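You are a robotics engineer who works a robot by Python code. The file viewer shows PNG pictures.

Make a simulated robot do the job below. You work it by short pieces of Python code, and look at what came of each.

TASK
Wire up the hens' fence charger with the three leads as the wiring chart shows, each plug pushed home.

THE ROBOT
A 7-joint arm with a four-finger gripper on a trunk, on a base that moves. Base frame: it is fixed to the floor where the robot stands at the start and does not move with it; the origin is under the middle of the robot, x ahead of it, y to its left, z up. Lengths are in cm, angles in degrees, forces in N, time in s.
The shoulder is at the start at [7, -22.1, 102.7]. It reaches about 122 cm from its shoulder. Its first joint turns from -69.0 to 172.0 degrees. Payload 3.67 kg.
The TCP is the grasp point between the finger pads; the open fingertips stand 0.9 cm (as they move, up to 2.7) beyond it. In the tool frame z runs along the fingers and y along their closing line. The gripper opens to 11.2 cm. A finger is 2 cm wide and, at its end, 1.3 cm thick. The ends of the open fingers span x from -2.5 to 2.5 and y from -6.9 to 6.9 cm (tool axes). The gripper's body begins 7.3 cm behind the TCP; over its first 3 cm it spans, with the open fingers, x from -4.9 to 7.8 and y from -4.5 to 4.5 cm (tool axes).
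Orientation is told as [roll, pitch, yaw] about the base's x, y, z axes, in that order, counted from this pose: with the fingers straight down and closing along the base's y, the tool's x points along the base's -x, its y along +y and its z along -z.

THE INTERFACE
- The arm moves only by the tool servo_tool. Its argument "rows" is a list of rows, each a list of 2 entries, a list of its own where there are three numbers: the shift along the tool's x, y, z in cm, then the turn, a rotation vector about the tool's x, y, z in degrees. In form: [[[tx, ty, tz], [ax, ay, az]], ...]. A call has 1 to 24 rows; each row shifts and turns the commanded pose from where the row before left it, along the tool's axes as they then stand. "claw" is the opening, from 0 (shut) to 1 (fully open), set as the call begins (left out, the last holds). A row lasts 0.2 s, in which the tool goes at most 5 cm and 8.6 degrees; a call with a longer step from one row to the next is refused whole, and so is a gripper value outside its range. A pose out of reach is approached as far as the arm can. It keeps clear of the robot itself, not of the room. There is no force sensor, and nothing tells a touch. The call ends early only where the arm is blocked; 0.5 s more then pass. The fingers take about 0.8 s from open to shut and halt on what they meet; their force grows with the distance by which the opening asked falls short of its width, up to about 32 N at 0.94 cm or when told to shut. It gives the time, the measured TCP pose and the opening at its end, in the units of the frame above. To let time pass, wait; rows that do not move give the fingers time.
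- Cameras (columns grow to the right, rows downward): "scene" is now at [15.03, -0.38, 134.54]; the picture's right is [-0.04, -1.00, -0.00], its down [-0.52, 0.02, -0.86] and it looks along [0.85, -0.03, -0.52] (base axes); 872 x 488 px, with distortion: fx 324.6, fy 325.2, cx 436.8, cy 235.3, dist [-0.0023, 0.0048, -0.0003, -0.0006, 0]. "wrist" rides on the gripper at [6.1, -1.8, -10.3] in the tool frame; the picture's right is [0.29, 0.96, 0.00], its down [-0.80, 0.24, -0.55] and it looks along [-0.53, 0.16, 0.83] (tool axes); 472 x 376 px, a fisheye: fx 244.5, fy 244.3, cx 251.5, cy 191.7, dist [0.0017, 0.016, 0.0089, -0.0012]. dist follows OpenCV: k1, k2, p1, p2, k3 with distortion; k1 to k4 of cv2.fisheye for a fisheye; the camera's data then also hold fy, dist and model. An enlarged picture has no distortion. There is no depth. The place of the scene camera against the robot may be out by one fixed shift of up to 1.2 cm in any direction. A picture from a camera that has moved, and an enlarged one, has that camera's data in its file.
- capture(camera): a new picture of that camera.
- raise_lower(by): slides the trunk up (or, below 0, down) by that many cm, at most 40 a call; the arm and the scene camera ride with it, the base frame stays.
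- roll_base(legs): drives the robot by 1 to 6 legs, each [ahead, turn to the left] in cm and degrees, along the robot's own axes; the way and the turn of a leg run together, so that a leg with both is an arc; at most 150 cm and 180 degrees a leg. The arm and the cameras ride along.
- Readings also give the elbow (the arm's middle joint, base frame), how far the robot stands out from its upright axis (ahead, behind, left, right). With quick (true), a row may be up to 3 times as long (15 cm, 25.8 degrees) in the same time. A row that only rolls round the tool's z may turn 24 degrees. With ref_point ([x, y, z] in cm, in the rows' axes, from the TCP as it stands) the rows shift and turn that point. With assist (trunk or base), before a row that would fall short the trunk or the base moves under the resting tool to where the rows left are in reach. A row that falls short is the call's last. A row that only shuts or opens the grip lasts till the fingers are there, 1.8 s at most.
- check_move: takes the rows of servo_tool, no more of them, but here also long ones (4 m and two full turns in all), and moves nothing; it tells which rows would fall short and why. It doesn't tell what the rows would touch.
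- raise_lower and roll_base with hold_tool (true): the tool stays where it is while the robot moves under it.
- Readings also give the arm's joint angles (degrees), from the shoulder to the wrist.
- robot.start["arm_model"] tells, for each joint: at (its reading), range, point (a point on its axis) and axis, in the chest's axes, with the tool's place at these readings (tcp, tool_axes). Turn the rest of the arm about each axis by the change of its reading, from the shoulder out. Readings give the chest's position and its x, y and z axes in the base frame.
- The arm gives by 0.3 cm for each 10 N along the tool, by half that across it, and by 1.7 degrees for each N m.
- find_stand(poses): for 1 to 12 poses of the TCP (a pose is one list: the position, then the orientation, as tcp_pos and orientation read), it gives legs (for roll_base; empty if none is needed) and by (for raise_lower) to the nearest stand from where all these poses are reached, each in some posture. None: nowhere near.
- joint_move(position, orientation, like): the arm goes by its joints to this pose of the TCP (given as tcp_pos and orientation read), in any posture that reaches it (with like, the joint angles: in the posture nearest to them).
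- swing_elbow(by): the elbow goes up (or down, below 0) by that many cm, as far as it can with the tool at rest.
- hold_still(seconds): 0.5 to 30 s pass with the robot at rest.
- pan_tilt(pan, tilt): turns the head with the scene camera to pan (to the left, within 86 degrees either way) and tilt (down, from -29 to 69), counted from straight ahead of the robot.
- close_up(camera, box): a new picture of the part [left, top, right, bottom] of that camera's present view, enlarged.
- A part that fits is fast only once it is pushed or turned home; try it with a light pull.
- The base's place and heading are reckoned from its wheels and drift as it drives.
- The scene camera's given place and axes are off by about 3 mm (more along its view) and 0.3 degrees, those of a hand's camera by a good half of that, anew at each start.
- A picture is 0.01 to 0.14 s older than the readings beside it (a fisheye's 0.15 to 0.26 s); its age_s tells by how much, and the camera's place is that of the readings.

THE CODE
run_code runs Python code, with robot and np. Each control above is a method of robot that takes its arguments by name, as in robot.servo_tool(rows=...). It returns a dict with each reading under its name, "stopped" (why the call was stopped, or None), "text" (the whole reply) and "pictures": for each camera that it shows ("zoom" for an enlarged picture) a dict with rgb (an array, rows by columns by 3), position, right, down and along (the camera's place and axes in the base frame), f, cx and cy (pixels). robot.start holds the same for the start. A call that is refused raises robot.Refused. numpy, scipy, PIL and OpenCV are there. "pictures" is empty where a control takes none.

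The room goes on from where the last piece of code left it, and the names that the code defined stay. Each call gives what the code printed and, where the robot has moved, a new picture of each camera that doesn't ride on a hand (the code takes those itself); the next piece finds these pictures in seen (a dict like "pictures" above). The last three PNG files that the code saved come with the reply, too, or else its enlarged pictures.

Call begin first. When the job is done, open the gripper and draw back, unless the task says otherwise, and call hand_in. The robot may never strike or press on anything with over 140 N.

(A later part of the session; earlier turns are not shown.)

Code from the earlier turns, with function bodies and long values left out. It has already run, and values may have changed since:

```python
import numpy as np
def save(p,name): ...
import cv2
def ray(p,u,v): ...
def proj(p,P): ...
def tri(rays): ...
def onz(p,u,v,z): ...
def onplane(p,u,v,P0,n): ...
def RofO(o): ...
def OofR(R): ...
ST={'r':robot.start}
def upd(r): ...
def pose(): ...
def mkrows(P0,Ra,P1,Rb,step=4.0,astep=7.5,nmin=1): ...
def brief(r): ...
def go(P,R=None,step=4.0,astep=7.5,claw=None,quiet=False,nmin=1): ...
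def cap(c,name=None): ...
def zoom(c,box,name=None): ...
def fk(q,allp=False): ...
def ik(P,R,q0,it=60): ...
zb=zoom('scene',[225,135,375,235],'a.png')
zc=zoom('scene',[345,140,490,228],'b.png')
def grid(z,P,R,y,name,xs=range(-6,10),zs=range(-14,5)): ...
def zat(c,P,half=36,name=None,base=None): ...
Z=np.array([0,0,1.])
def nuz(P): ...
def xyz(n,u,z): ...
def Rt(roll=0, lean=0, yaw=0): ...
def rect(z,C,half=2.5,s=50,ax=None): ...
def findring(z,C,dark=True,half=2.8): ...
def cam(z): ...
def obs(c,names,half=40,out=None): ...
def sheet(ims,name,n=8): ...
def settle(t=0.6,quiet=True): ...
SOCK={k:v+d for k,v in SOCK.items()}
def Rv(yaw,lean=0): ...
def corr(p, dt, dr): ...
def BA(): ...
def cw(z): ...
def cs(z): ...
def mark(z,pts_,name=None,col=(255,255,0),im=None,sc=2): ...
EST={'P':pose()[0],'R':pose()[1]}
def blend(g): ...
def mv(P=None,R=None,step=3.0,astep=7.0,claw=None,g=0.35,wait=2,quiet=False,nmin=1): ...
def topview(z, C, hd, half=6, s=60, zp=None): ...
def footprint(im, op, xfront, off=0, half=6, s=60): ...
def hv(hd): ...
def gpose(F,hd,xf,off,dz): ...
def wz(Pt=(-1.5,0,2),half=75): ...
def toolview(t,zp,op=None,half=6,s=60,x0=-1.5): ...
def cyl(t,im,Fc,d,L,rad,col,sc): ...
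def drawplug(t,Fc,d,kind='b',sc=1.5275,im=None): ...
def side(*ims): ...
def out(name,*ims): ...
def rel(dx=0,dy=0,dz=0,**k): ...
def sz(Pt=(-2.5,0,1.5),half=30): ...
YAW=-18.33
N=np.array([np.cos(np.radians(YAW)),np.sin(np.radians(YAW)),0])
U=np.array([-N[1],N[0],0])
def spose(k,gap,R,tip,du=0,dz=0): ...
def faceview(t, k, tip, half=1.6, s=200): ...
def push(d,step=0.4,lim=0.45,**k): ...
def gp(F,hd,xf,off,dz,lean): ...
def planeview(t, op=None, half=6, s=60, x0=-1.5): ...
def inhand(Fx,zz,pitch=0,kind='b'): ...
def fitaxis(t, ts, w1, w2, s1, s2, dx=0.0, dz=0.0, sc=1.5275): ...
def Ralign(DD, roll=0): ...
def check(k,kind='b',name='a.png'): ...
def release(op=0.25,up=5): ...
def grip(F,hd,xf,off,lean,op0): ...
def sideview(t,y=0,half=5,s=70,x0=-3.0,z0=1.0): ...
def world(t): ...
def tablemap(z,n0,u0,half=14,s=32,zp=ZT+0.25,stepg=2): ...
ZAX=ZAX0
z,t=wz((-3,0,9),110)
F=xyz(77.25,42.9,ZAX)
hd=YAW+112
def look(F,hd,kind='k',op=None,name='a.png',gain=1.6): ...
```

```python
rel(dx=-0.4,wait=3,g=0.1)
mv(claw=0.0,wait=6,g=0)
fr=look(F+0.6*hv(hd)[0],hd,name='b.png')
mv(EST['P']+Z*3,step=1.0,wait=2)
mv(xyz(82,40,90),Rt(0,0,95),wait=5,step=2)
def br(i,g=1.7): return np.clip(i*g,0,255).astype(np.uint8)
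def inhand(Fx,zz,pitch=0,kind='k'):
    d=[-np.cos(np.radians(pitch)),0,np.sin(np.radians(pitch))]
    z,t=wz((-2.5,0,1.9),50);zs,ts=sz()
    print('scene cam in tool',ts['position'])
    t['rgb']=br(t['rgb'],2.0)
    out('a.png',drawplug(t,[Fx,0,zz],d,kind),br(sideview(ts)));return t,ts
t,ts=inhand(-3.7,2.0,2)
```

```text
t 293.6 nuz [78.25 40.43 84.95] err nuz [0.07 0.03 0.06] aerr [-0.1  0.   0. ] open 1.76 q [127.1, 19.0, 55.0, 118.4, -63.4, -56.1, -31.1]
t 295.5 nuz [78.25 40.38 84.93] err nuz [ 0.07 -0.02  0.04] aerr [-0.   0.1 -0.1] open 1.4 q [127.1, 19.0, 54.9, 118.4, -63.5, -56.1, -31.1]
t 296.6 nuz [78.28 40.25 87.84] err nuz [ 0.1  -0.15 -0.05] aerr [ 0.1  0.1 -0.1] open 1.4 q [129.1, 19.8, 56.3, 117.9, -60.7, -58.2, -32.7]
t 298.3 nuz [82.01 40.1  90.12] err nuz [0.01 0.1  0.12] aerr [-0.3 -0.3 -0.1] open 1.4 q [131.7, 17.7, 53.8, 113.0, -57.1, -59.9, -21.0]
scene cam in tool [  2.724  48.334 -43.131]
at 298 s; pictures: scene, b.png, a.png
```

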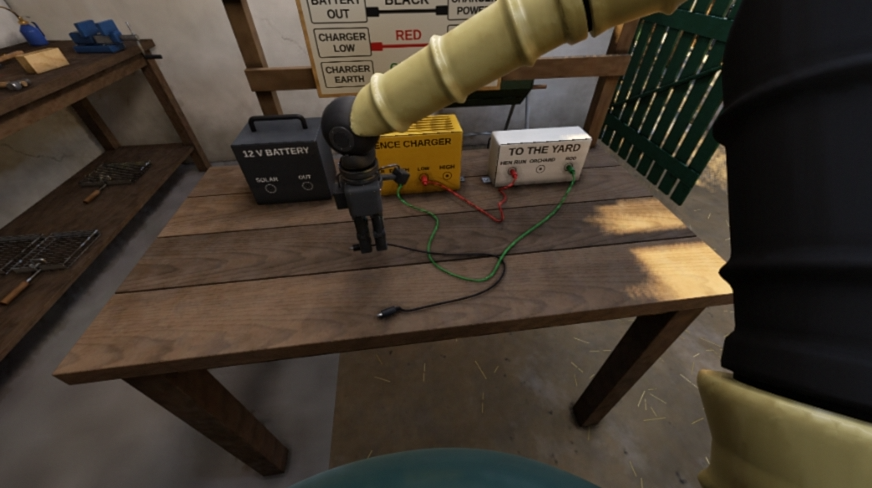

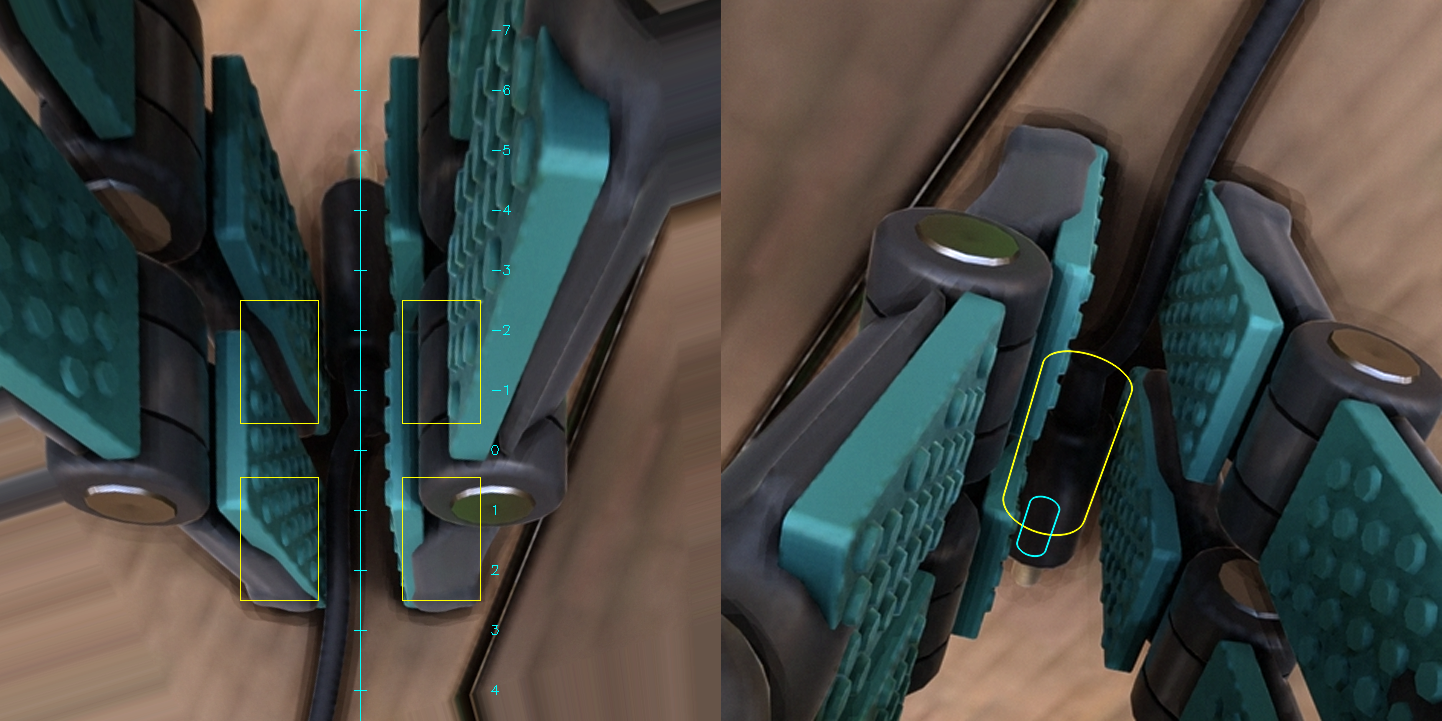

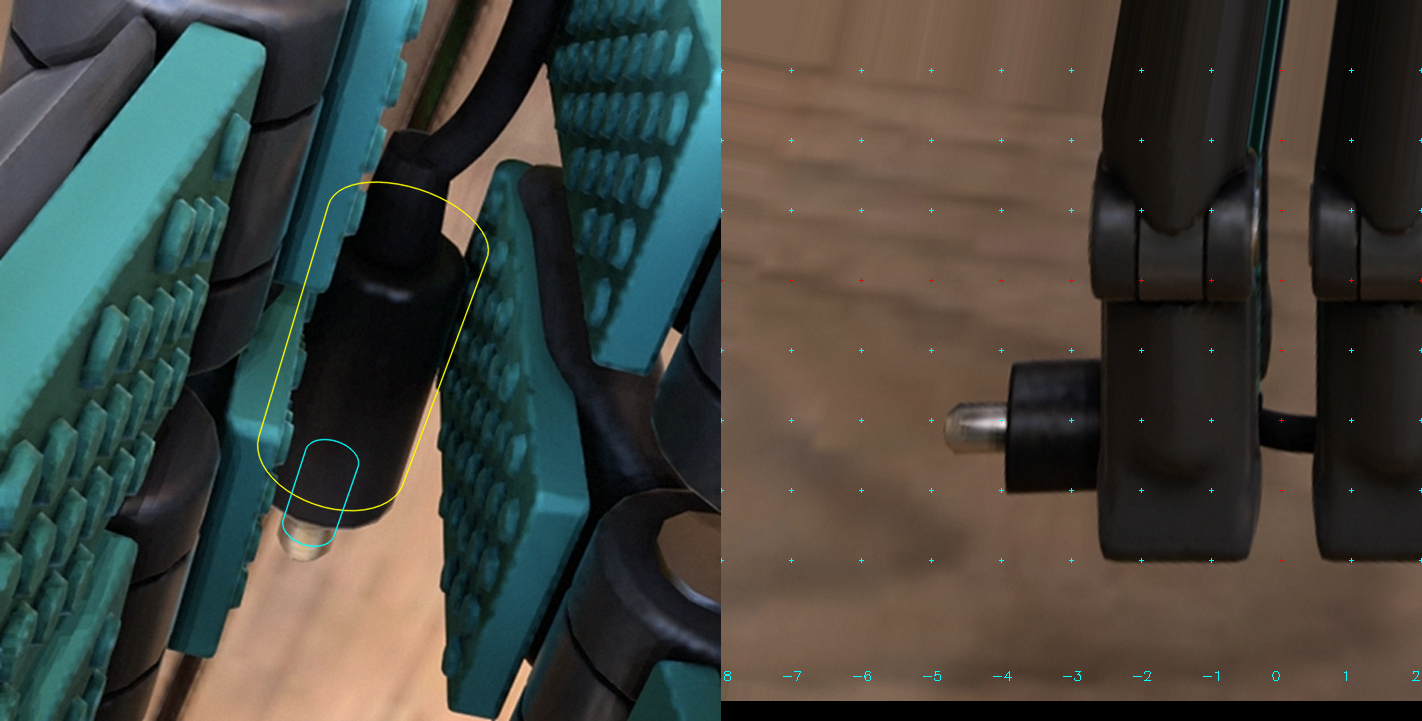

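```python
FR=np.array([-3.98,-0.04,2.12]);DD=np.array([-np.cos(np.radians(1.8)),0,np.sin(np.radians(1.8))]);TIP=FR+DD*0.88
out('a.png',drawplug(t,FR,DD,'k',sc=2.0))
RI=Ralign(DD,-38);print(OofR(RI),nuz(RI[:,2]))
def clear(P,R):
    pts_=[[x,y,zz] for x in(-4.9,) for y in(-1.6,1.6) for zz in(-8.8,-12.6)]+[[-2.95,y,zz] for y in(-4.5,4.5) for zz in(-7.3,-14)]+[[-3.3,0,-15],[-3.3,0,-18],[-4.6,0,-22]]
    for q in pts_: print(q,nuz(P+R@np.array(q)).round(2))
clear(spose('POWER',-0.88,RI,TIP),RI)
WP=[(xyz(90,40,91),Rt(0,0,45)),(xyz(96,41,90),Ralign(DD,0)),(spose('POWER',4,RI,TIP),RI),(spose('POWER',-0.88,RI,TIP),RI)]
rows=[];Pa,Ra=EST['P'],EST['R']
for Pb,Rb in WP: rows+=mkrows(Pa,Ra,Pb,Rb,100,180);Pa,Ra=Pb,Rb
print(robot.check_move(rows=rows)['text'])
# corners of the battery's and charger's faces, from the corrected scene camera
for z,uv in((zb,(526,163)),(zb,(598,439)),(zc,(101,145)),(zc,(153,456))): print(nuz(onplane(cs(z),*uv,SOCK['POWER'],N)))
```

```text
[-38.014  -1.418 -17.222] [ 0.031 -0.615 -0.788]
[-4.9, -1.6, -8.8] [107.66  45.28  96.69]
[-4.9, -1.6, -12.6] [107.55  47.61  99.68]
[-4.9, 1.6, -8.8] [107.66  47.8   94.72]
[-4.9, 1.6, -12.6] [107.55  50.14  97.71]
[-2.95, -4.5, -7.3] [105.76  42.03  97.24]
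[-2.95, -4.5, -14] [105.55  46.15 102.52]
[-2.95, 4.5, -7.3] [105.76  49.12  91.7 ]
[-2.95, 4.5, -14] [105.55  53.25  96.98]
[-3.3, 0, -15] [105.87  50.32 100.54]
[-3.3, 0, -18] [105.78  52.17 102.91]
[-4.6, 0, -22] [106.95  54.65 106.09]
every row is in reach
[107.088  52.151  98.92 ]
[107.088  51.961  82.381]
[107.088  43.216  98.939]
[107.088  43.212  82.471]
at 298 s; pictures: scene, a.png
```

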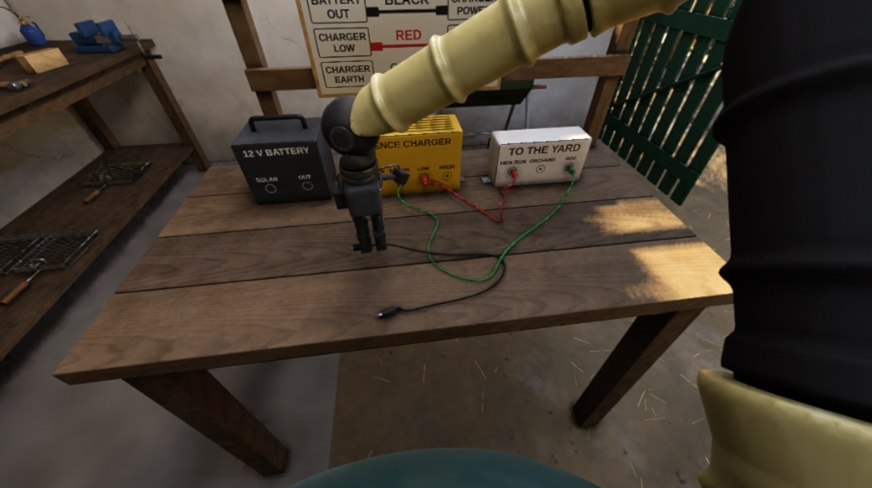

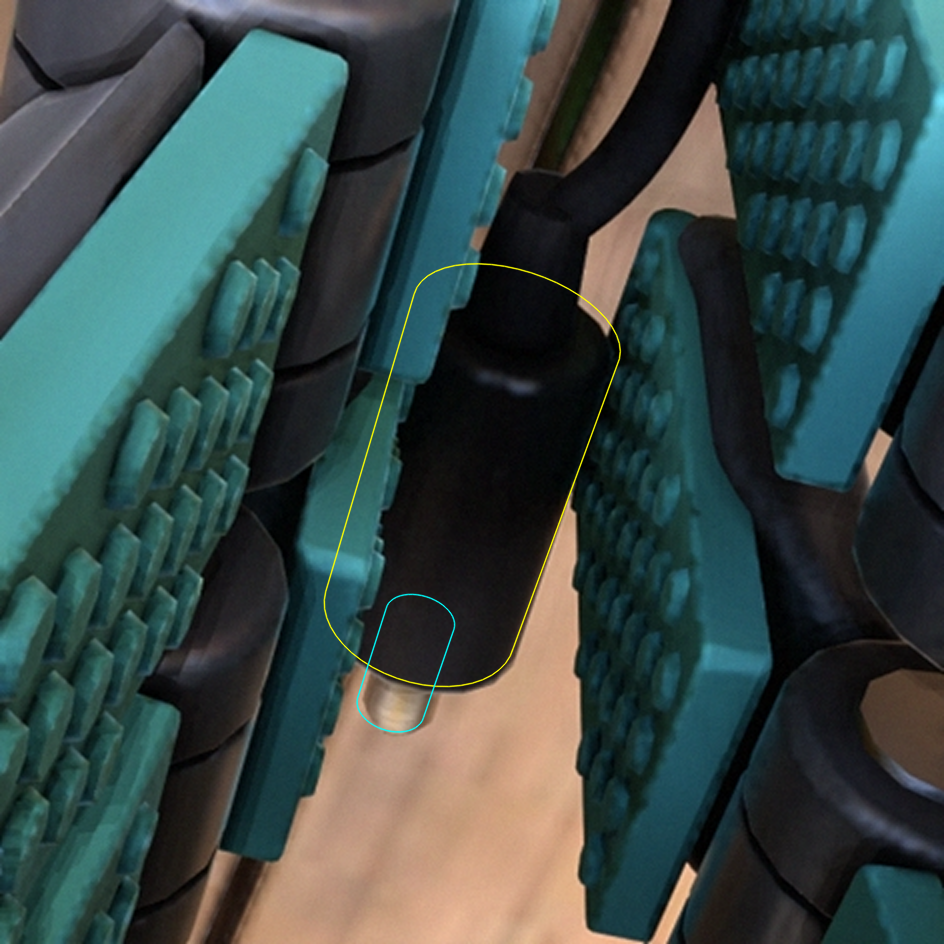

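```python
FR=np.array([-3.98,-0.015,2.07]);TIP=FR+DD*0.88
mv(*WP[0],step=2,wait=0)
mv(*WP[1],step=2,wait=0)
mv(spose('POWER',4,RI,TIP),RI,step=2)
mv(spose('POWER',1.5,RI,TIP),RI,step=1.0,wait=4)
settle(1.0)
mv(spose('POWER',0.7,RI,TIP),RI,step=0.5,wait=4)
settle(1.0)
def check(k,kind='k',name='a.png',g=1.7):
    z,t=wz(TIP+np.array([0.3,0,0]),42)
    t['rgb']=br(t['rgb'],g)
    im,_,_=faceview(t,k,TIP)
    out(name,drawplug(t,FR,DD,kind),im);return t
t=check('POWER')
```

```text
t 300.3 nuz [89.89 39.97 90.9 ] err nuz [-0.11 -0.03 -0.1 ] aerr [-0.1  0.1 -0.3] open 1.4 q [133.7, 12.0, 45.9, 101.9, -46.8, -58.1, 15.3]
t 302.2 nuz [95.9  41.02 90.21] err nuz [-0.1   0.02  0.21] aerr [ 0.1 -0.3  0.1] open 1.4 q [135.0, 4.2, 37.4, 93.9, -37.1, -53.3, 50.0]
t 304.3 nuz [98.38 41.23 88.59] err nuz [ 0.21  0.25 -0.03] aerr [-0.1  0.3  0.2] open 1.4 q [130.7, -15.3, 30.0, 79.6, -45.9, -79.9, 53.7]
t 306.2 nuz [100.62  41.06  88.58] err nuz [-0.04  0.08 -0.04] aerr [-0.2 -0.1 -0.1] open 1.4 q [127.6, -13.5, 31.9, 75.7, -49.7, -82.7, 53.7]
t 308.4 nuz [101.39  40.92  88.58] err nuz [-0.08 -0.06 -0.04] aerr [-0.2 -0.1 -0.1] open 1.4 q [127.1, -13.6, 31.6, 74.4, -49.7, -83.0, 52.9]
gap 0.73 reckoned tip-socket (u,z) [-0.02 -0.01]
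at 309 s; pictures: scene, a.png
```

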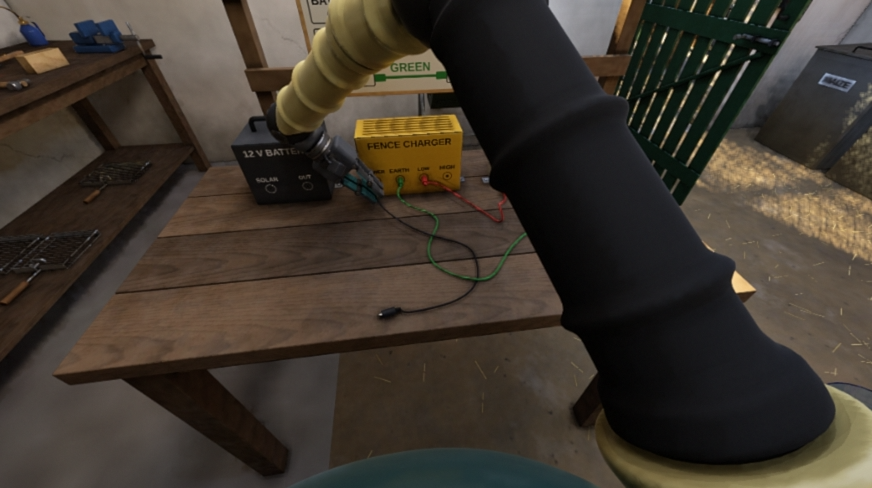

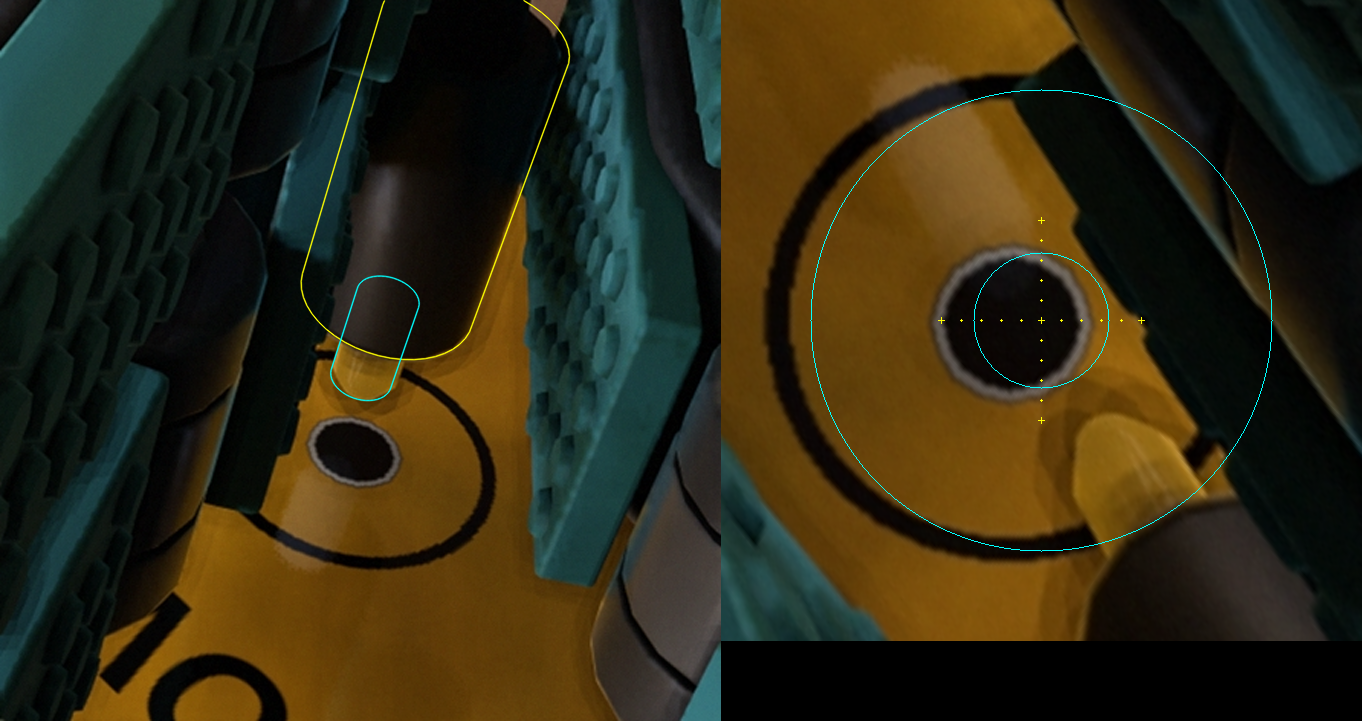

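```python
mv(EST['P']+U*0.13-Z*0.03+N*0.4,g=0,wait=4);settle(1.0)
t=check('POWER')
```

```text
t 310.5 nuz [101.76  40.99  88.56] err nuz [-0.08 -0.09 -0.02] aerr [-0.1 -0.1 -0.1] open 1.4 q [126.7, -13.8, 31.4, 73.6, -49.7, -83.2, 52.6]
gap 0.33 reckoned tip-socket (u,z) [ 0.11 -0.04]
at 312 s; pictures: scene, a.png
```

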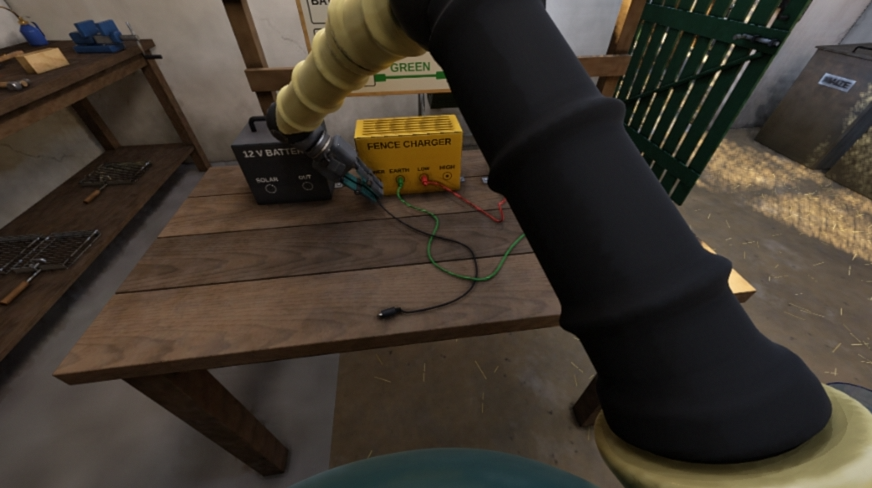

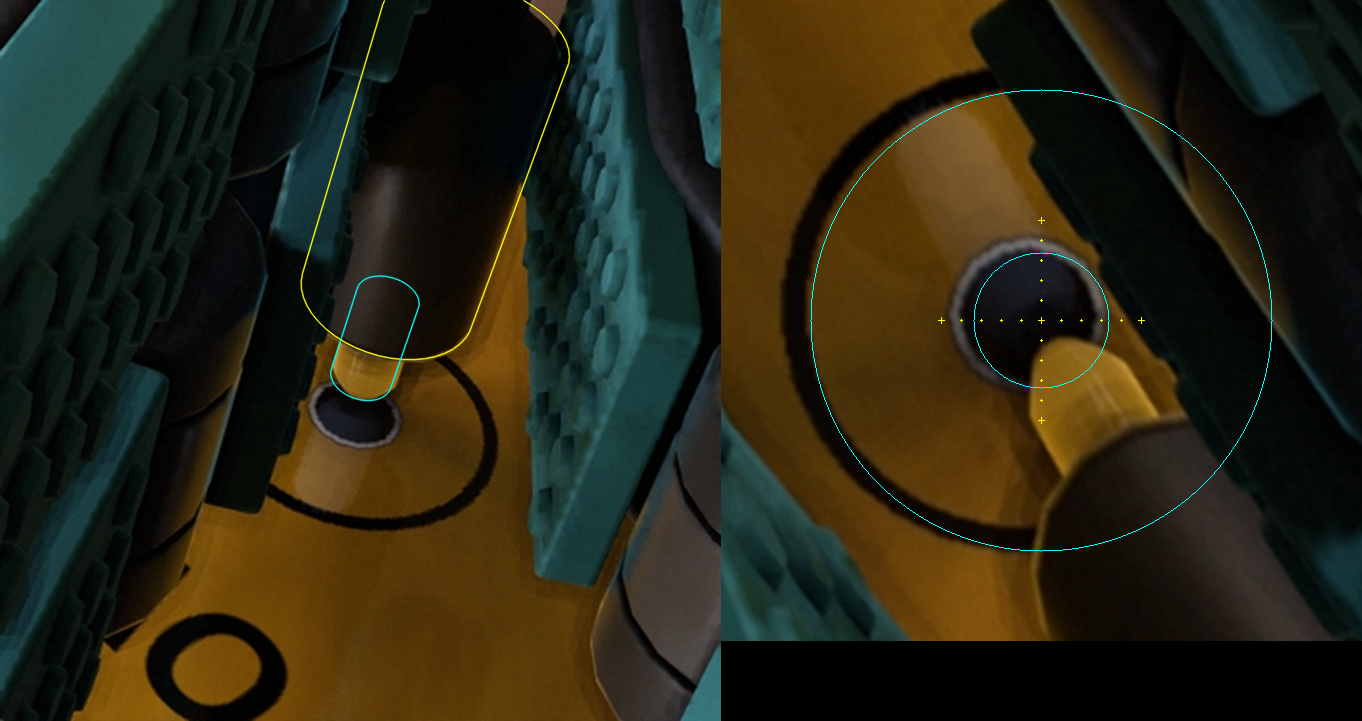

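```python
mv(EST['P']+U*0.04+N*0.3,g=0,wait=3)
push(0.4,0.2,lim=0.4)
t=check('POWER',name='b.png')
push(1.2,0.2,lim=0.6)
t=check('POWER')
```

```text
t 312.4 nuz [102.04  41.01  88.51] err nuz [-0.1  -0.12 -0.07] aerr [-0.  -0.2  0. ] open 1.4 q [126.5, -13.9, 31.3, 73.0, -49.7, -83.3, 52.3]
t 313.1 nuz [102.22  41.02  88.56] err nuz [-0.12 -0.11 -0.02] aerr [-0.   0.  -0.1] open 1.4 q [126.3, -13.9, 31.2, 72.7, -49.6, -83.5, 52.1]
t 313.8 nuz [102.37  41.07  88.61] err nuz [-0.17 -0.06  0.03] aerr [-0.   0.1 -0.1] open 1.4 q [126.1, -13.9, 31.2, 72.3, -49.5, -83.6, 51.8]
gap -0.37 reckoned tip-socket (u,z) [ 0.15 -0.04]
t 314.7 nuz [102.38  41.11  88.59] err nuz [-0.36 -0.02  0.01] aerr [-0.   0.2 -0.2] open 1.4 q [125.6, -13.5, 32.0, 71.8, -50.4, -84.5, 52.1]
t 315.8 nuz [102.77  41.18  88.55] err nuz [-0.16  0.05 -0.03] aerr [ 0.1  0.1 -0.1] open 1.4 q [125.5, -13.5, 31.9, 71.5, -50.4, -84.6, 51.9]
t 316.7 nuz [102.86  41.18  88.5 ] err nuz [-0.28  0.05 -0.08] aerr [-0.   0.2 -0.2] open 1.4 q [125.3, -13.6, 31.8, 71.2, -50.4, -84.6, 51.7]
t 317.4 nuz [102.89  41.2   88.53] err nuz [-0.44  0.07 -0.05] aerr [-0.1  0.4 -0.4] open 1.4 q [125.0, -13.6, 31.7, 70.6, -50.1, -85.1, 51.4]
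t 318.1 nuz [102.81  41.12  88.56] err nuz [-0.72 -0.01 -0.02] aerr [ 0.1  0.8 -0.5] open 1.4 q [124.9, -13.6, 31.8, 70.3, -49.9, -85.3, 51.2]
lag -0.7222249052834396
gap -1.37 reckoned tip-socket (u,z) [ 0.15 -0.04]
at 318 s; pictures: scene, b.png, a.png
```

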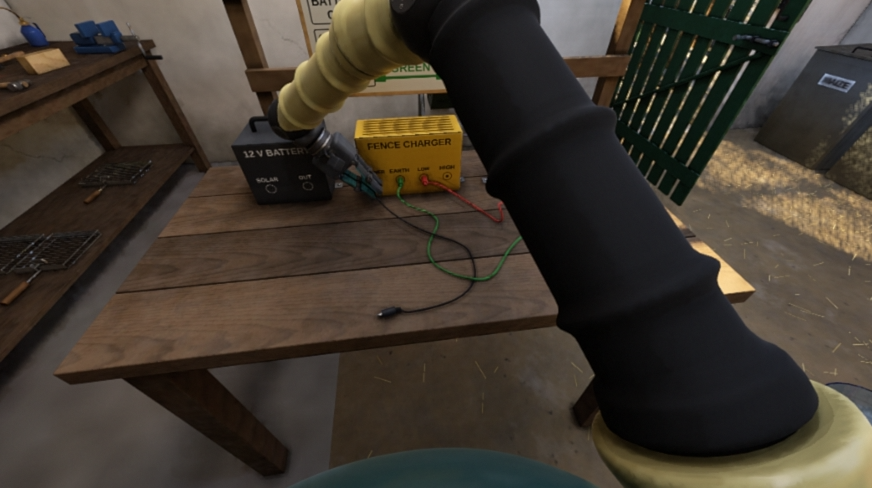

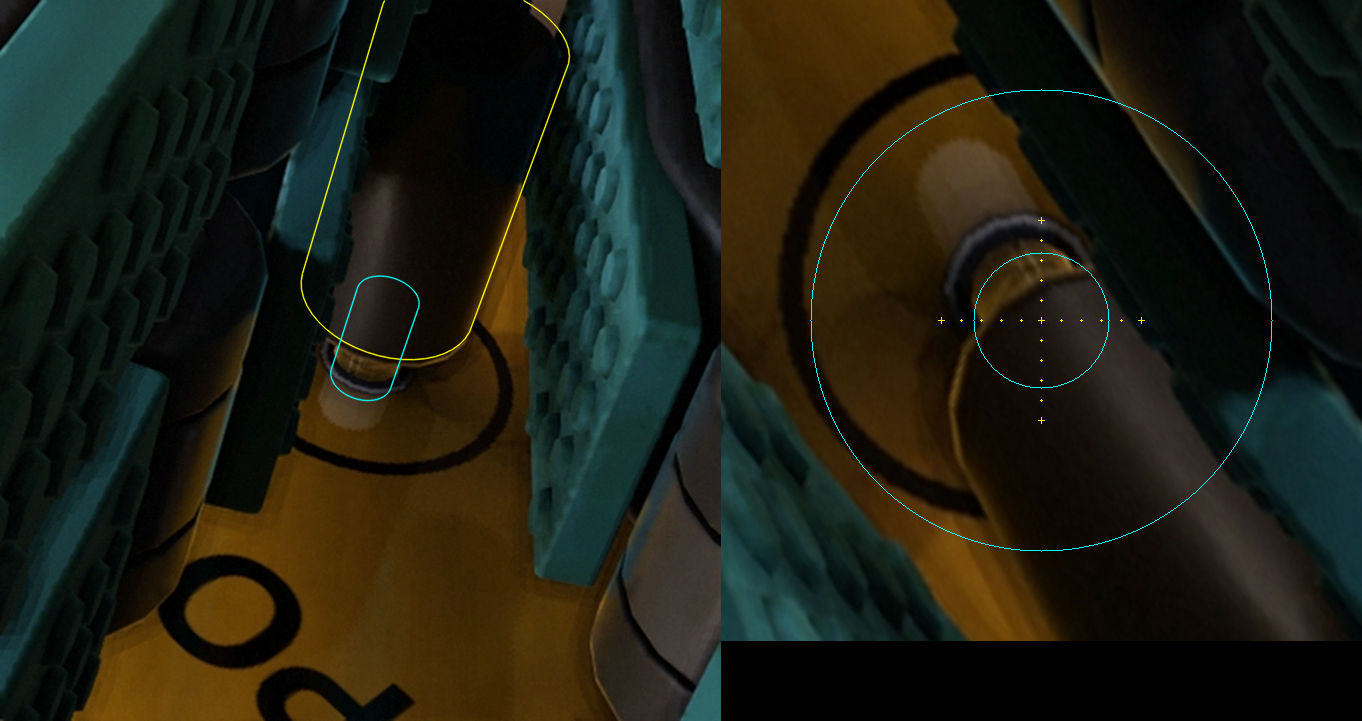

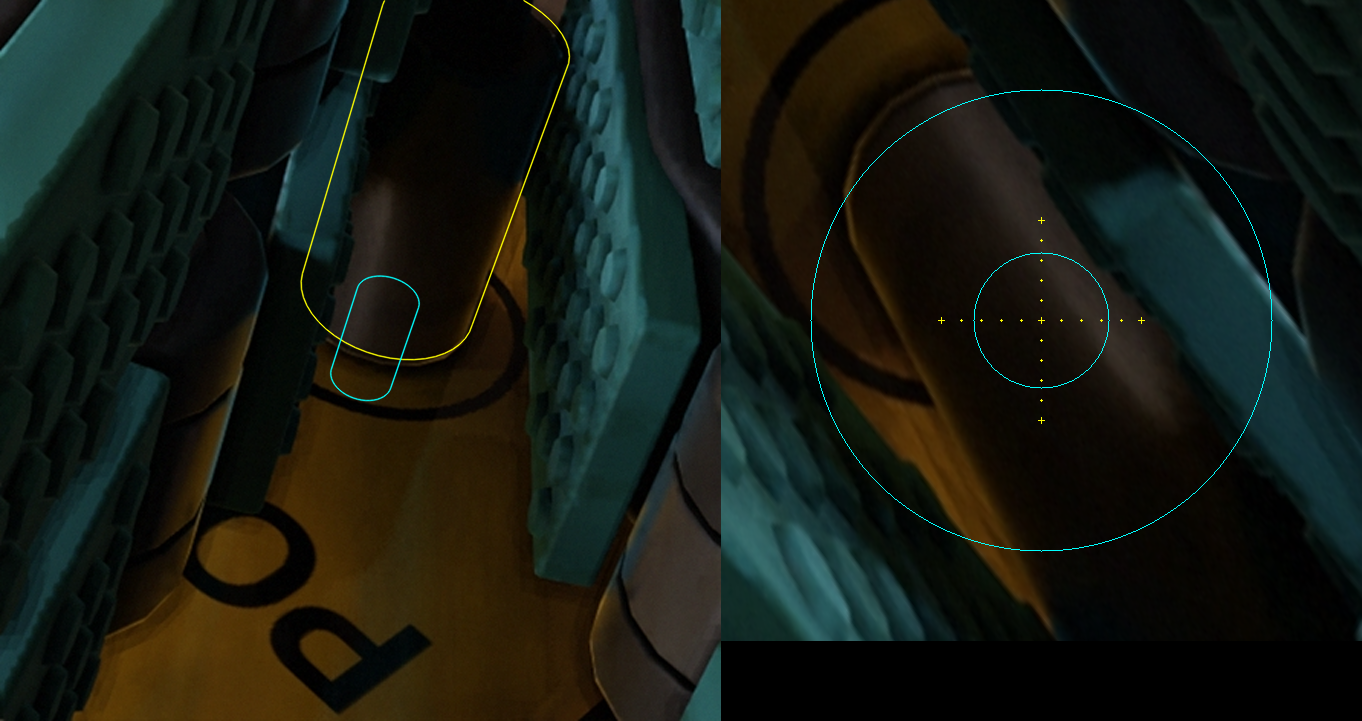

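```python
mv(EST['P']-N*0.65,g=0,wait=4)
z,t=wz(FR,30);i1=br(cv2.resize(t['rgb'],(700,700)),2.2)
mv(EST['P']-N*0.17,g=0,wait=4)
z,t=wz(FR,30);i2=br(cv2.resize(t['rgb'],(700,700)),2.2)
mv(EST['P']+N*0.22,g=0,wait=4)
out('a.png',i1,i2)
```

```text
t 319.3 nuz [102.79  41.1   88.58] err nuz [-0.1  -0.03  0.  ] aerr [0.4 0.2 0.1] open 1.4 q [125.6, -13.4, 31.8, 71.5, -50.2, -84.1, 51.6]
t 320.4 nuz [102.77  41.07  88.58] err nuz [ 0.05 -0.05  0.  ] aerr [0.5 0.1 0.4] open 1.4 q [125.8, -13.4, 31.8, 71.9, -50.4, -83.7, 51.6]
t 321.5 nuz [102.78  41.1   88.58] err nuz [-0.16 -0.03  0.  ] aerr [0.5 0.2 0.1] open 1.4 q [125.6, -13.5, 31.7, 71.5, -50.1, -84.1, 51.6]
at 322 s; pictures: scene, a.png
```

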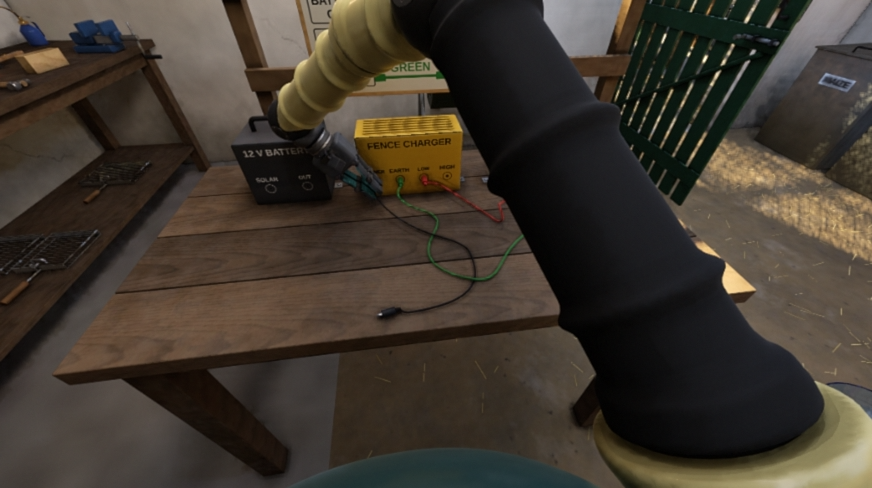

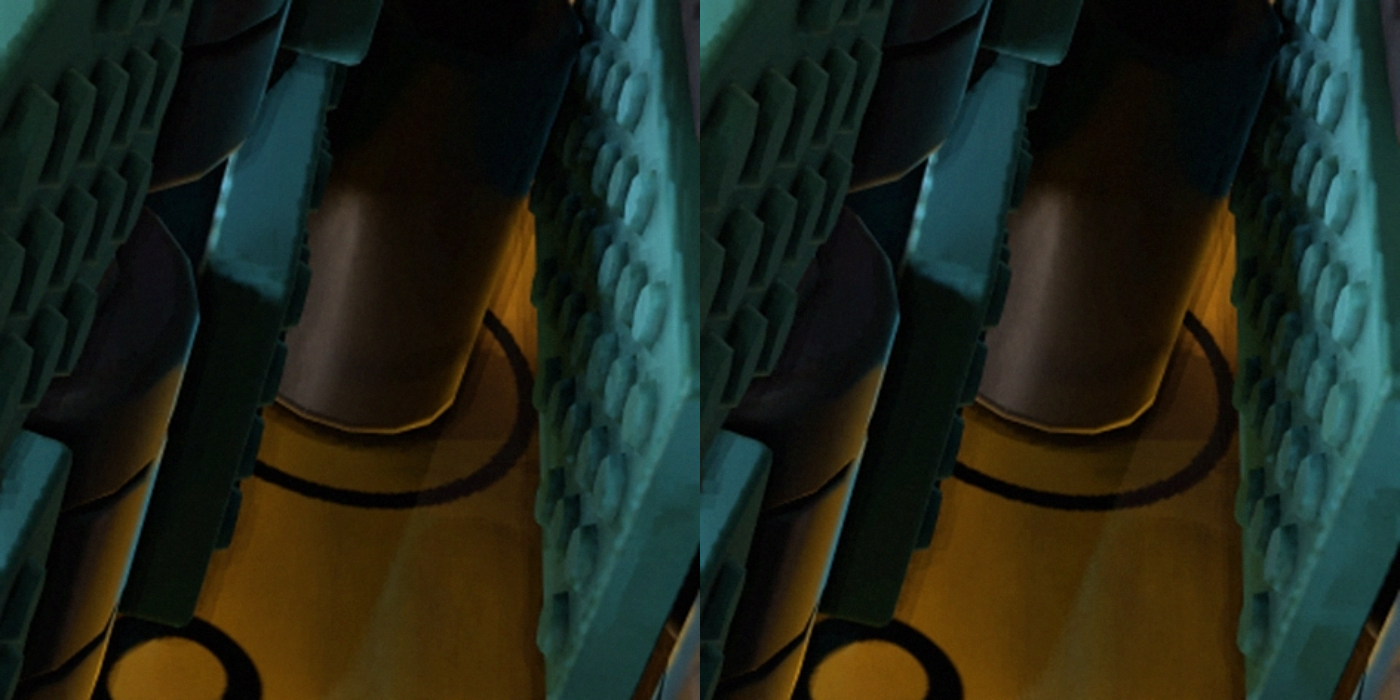

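```python
mv(EST['P']-N*0.1,g=0,wait=2)
mv(claw=0.22,wait=5,g=0.3)
z,t=wz(FR,30);i1=br(cv2.resize(t['rgb'],(700,700)),2.2)
rel(dz=-4,step=1.0,wait=4)
z,t=wz(FR+np.array([0,0,4]),25);i2=br(cv2.resize(t['rgb'],(700,700)),2.2)
out('a.png',i1,i2)
zs=zat('scene',SOCK['POWER']-N*1.5-U*3,36);zs['rgb']=br(zs['rgb'],1.5);save(zs,'b.png')
```

```text
t 322.3 nuz [102.78  41.1   88.58] err nuz [-0.06 -0.03  0.  ] aerr [0.5 0.2 0.2] open 1.4 q [125.6, -13.5, 31.7, 71.6, -50.2, -84.0, 51.6]
t 323.9 nuz [102.7   41.12  88.58] err nuz [-0.14 -0.    0.  ] aerr [0.5 0.2 0.2] open 2.42 q [125.7, -13.5, 31.7, 71.7, -50.2, -83.9, 51.6]
t 325.8 nuz [102.78  43.57  91.59] err nuz [ 0.11 -0.02 -0.14] aerr [0.3 0.1 0.1] open 2.42 q [126.8, -15.1, 32.6, 68.8, -48.4, -86.8, 50.1]
at 326 s; pictures: scene, a.png, b.png
```

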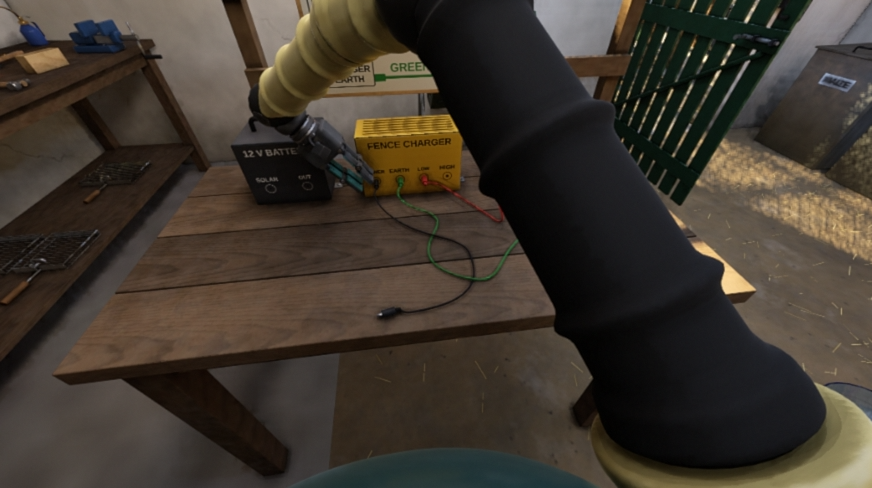

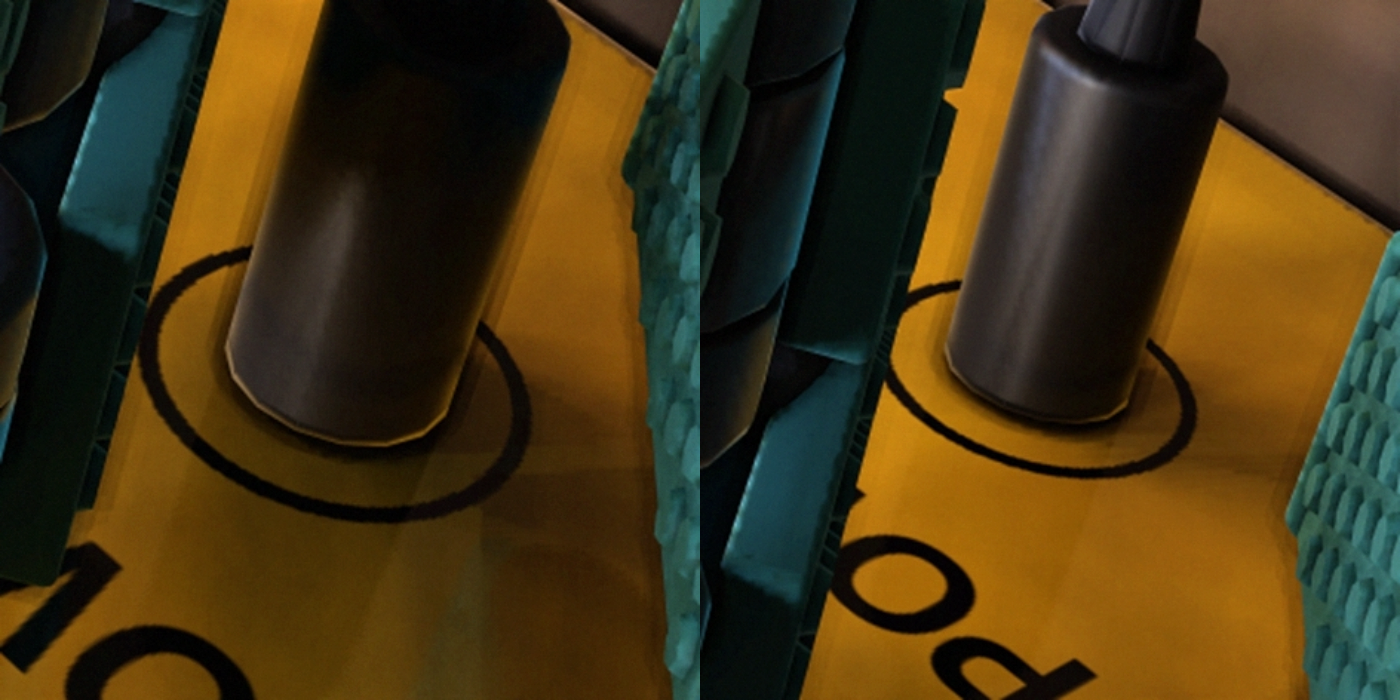

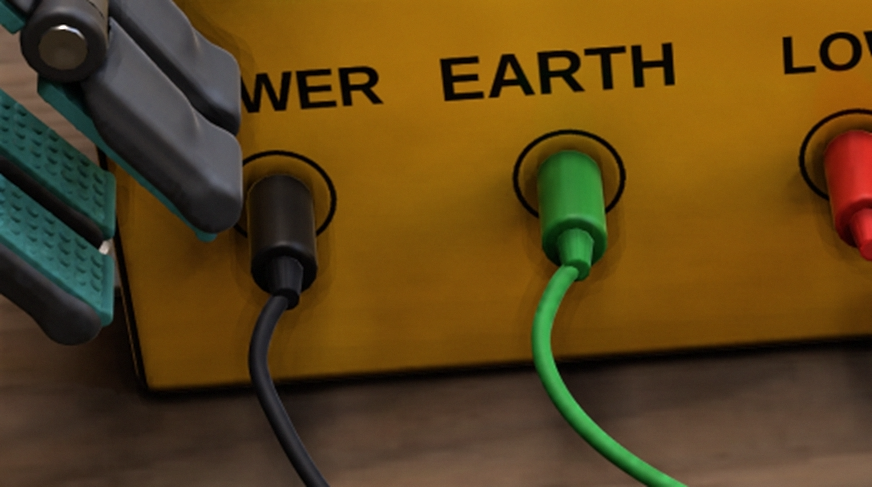

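```python
mv(EST['P']-N*6+Z*2,step=2,wait=0,quiet=True)
mv(xyz(96,38,106),Rt(),wait=0,quiet=True)
def sight(k,name=None,u=None,zt=104.0,half=22):
    s=nuz(SOCK[k])
    if u is not None: mv(xyz(s[0]-0.35+5.615,u,zt),Rt(),claw=0.1,wait=5,quiet=True);settle(0.6)
    Pt=EST['R'].T@(SOCK[k]-N*1.2-EST['P'])
    z,t=wz(Pt,half);w=world(t)
    im=rect(w,SOCK[k]-N*1.2,2.0,120,(-U,-N));print(k,'camera',nuz(w['position']))
    return br(im,1.8)
i1=sight('POWER',u=38.0);i2=sight('EARTH');i3=sight('LOW')
out('a.png',i1,i2,i3)
```

```text
POWER camera [106.704  36.279 114.304]
EARTH camera [106.704  36.279 114.304]
LOW camera [106.704  36.279 114.304]
at 332 s; pictures: scene, a.png
```

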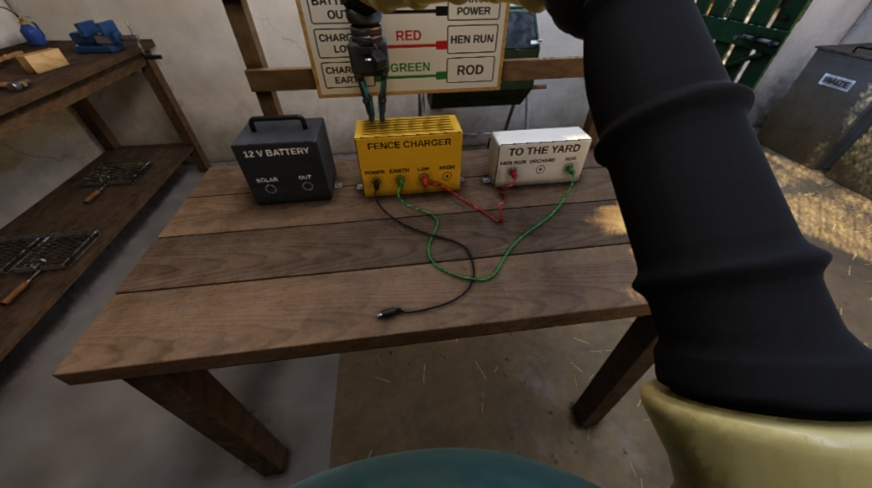

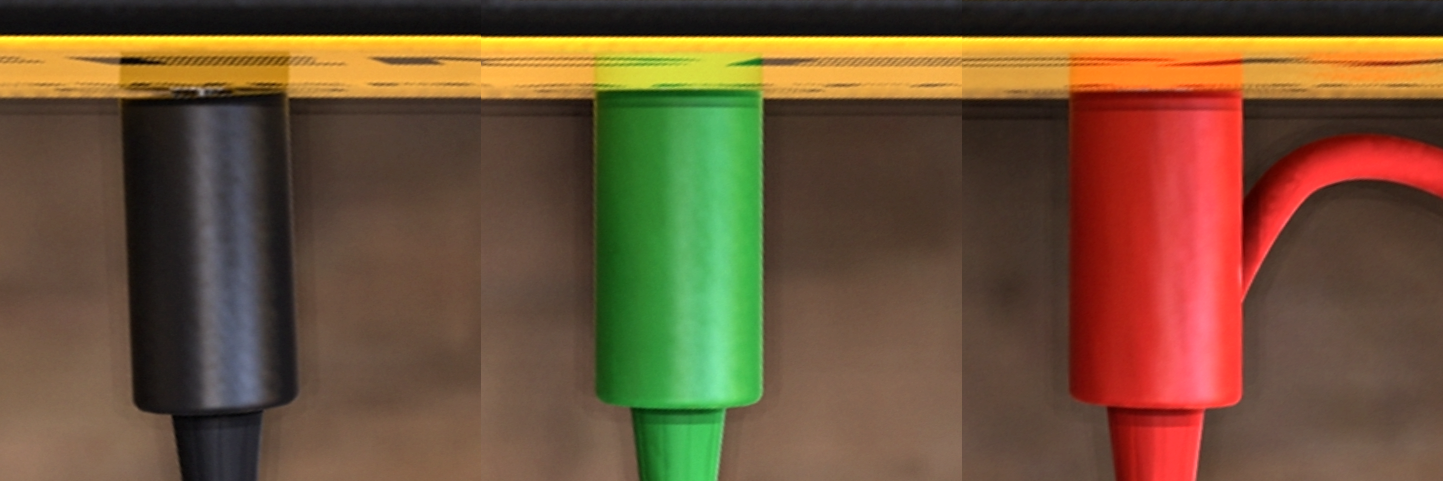

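```python
mv(xyz(95,38,106),Rt(),wait=0,quiet=True)
mv(xyz(78,37,98),Rt(0,0,60),wait=0,quiet=True)
F=xyz(68.95,39.0,ZAX);hd=YAW+106
mv(*gp(F,hd,-3.0,0.3,6,2),claw=0.36,quiet=True)
mv(*gp(F,hd,-3.0,0.3,2.0,2),wait=5)
fr=look(F,hd)
```

```text
t 339.3 nuz [69.45 36.02 86.69] err nuz [-0.06  0.05 -0.12] aerr [-0.   0.1  0. ] open 4.02 q [129.1, 26.2, 58.7, 131.3, -67.9, -58.2, -16.2]
at 339 s; pictures: scene, a.png
```

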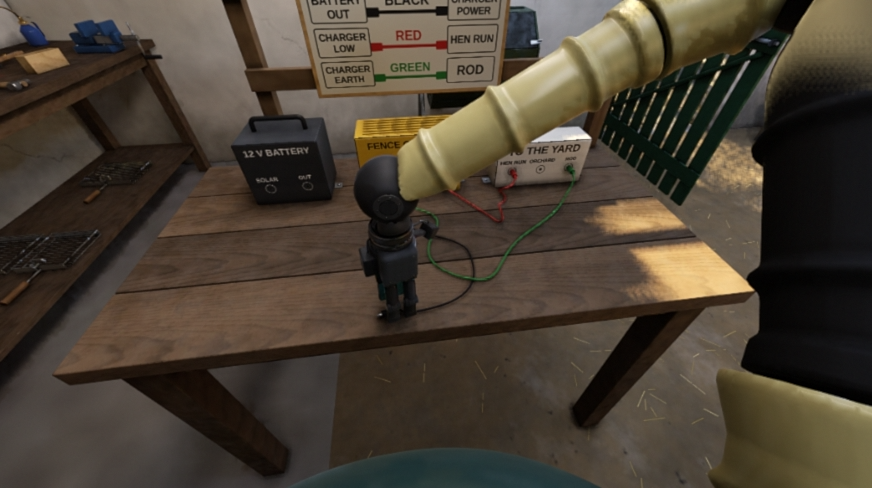

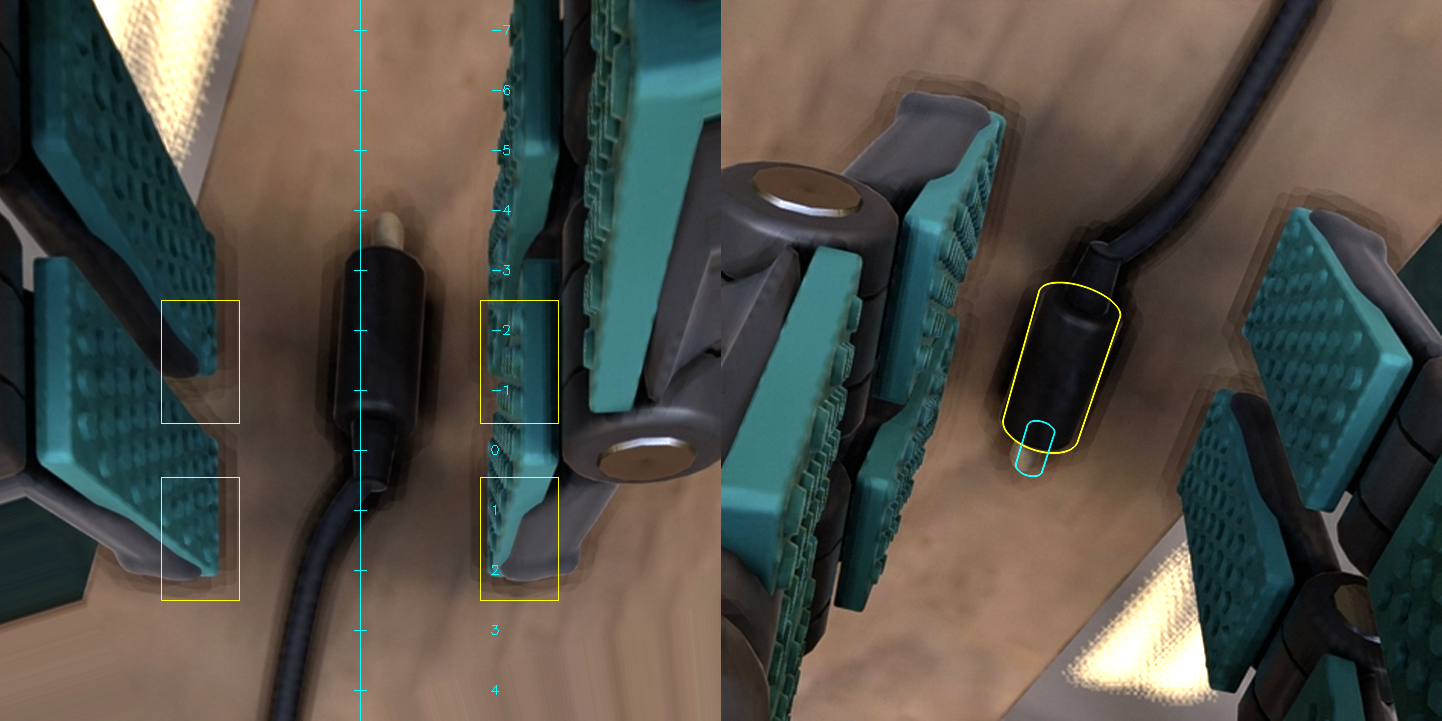

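```python
a,l=hv(hd);F=F-0.05*a-0.1*l;hd=YAW+103.5
grip(F,hd,-3.25,0.25,2,0.3)
mv(xyz(76,40,89),Rt(0,0,95),wait=5,step=1.5)
settle(0.6)
t,ts=inhand(-3.6,2.0,2)
```

```text
t 341.3 nuz [69.58 35.63 84.9 ] err nuz [-0.02 -0.07  0.01] aerr [0.1 0.1 0. ] open 3.38 q [128.5, 25.7, 56.6, 131.7, -69.9, -56.2, -13.1]
t 342.1 nuz [69.67 35.75 84.83] err nuz [-0.05  0.01 -0.06] aerr [0.1 0.1 0. ] open 2.27 q [128.5, 25.6, 56.6, 131.6, -69.9, -56.2, -13.2]
t 343.0 nuz [69.91 35.81 84.96] err nuz [0.08 0.06 0.07] aerr [ 0.3  0.1 -0.1] open 1.78 q [128.5, 25.6, 56.6, 131.4, -69.7, -56.2, -13.4]
t 344.8 nuz [69.92 35.79 84.94] err nuz [0.08 0.02 0.05] aerr [ 0.  -0.2 -0.1] open 1.37 q [128.7, 25.5, 56.5, 131.6, -70.3, -56.0, -13.0]
t 345.9 nuz [69.83 35.77 87.97] err nuz [-0.01  0.    0.08] aerr [ 0.  -0.2 -0.1] open 1.37 q [130.4, 26.7, 58.6, 131.2, -66.9, -58.5, -14.7]
t 348.2 nuz [75.99 40.18 88.91] err nuz [-0.01  0.18 -0.09] aerr [0.2 0.  0. ] open 1.37 q [129.0, 20.7, 59.1, 120.5, -62.7, -61.3, -11.7]
scene cam in tool [  2.86   42.575 -44.091]
at 349 s; pictures: scene, a.png
```

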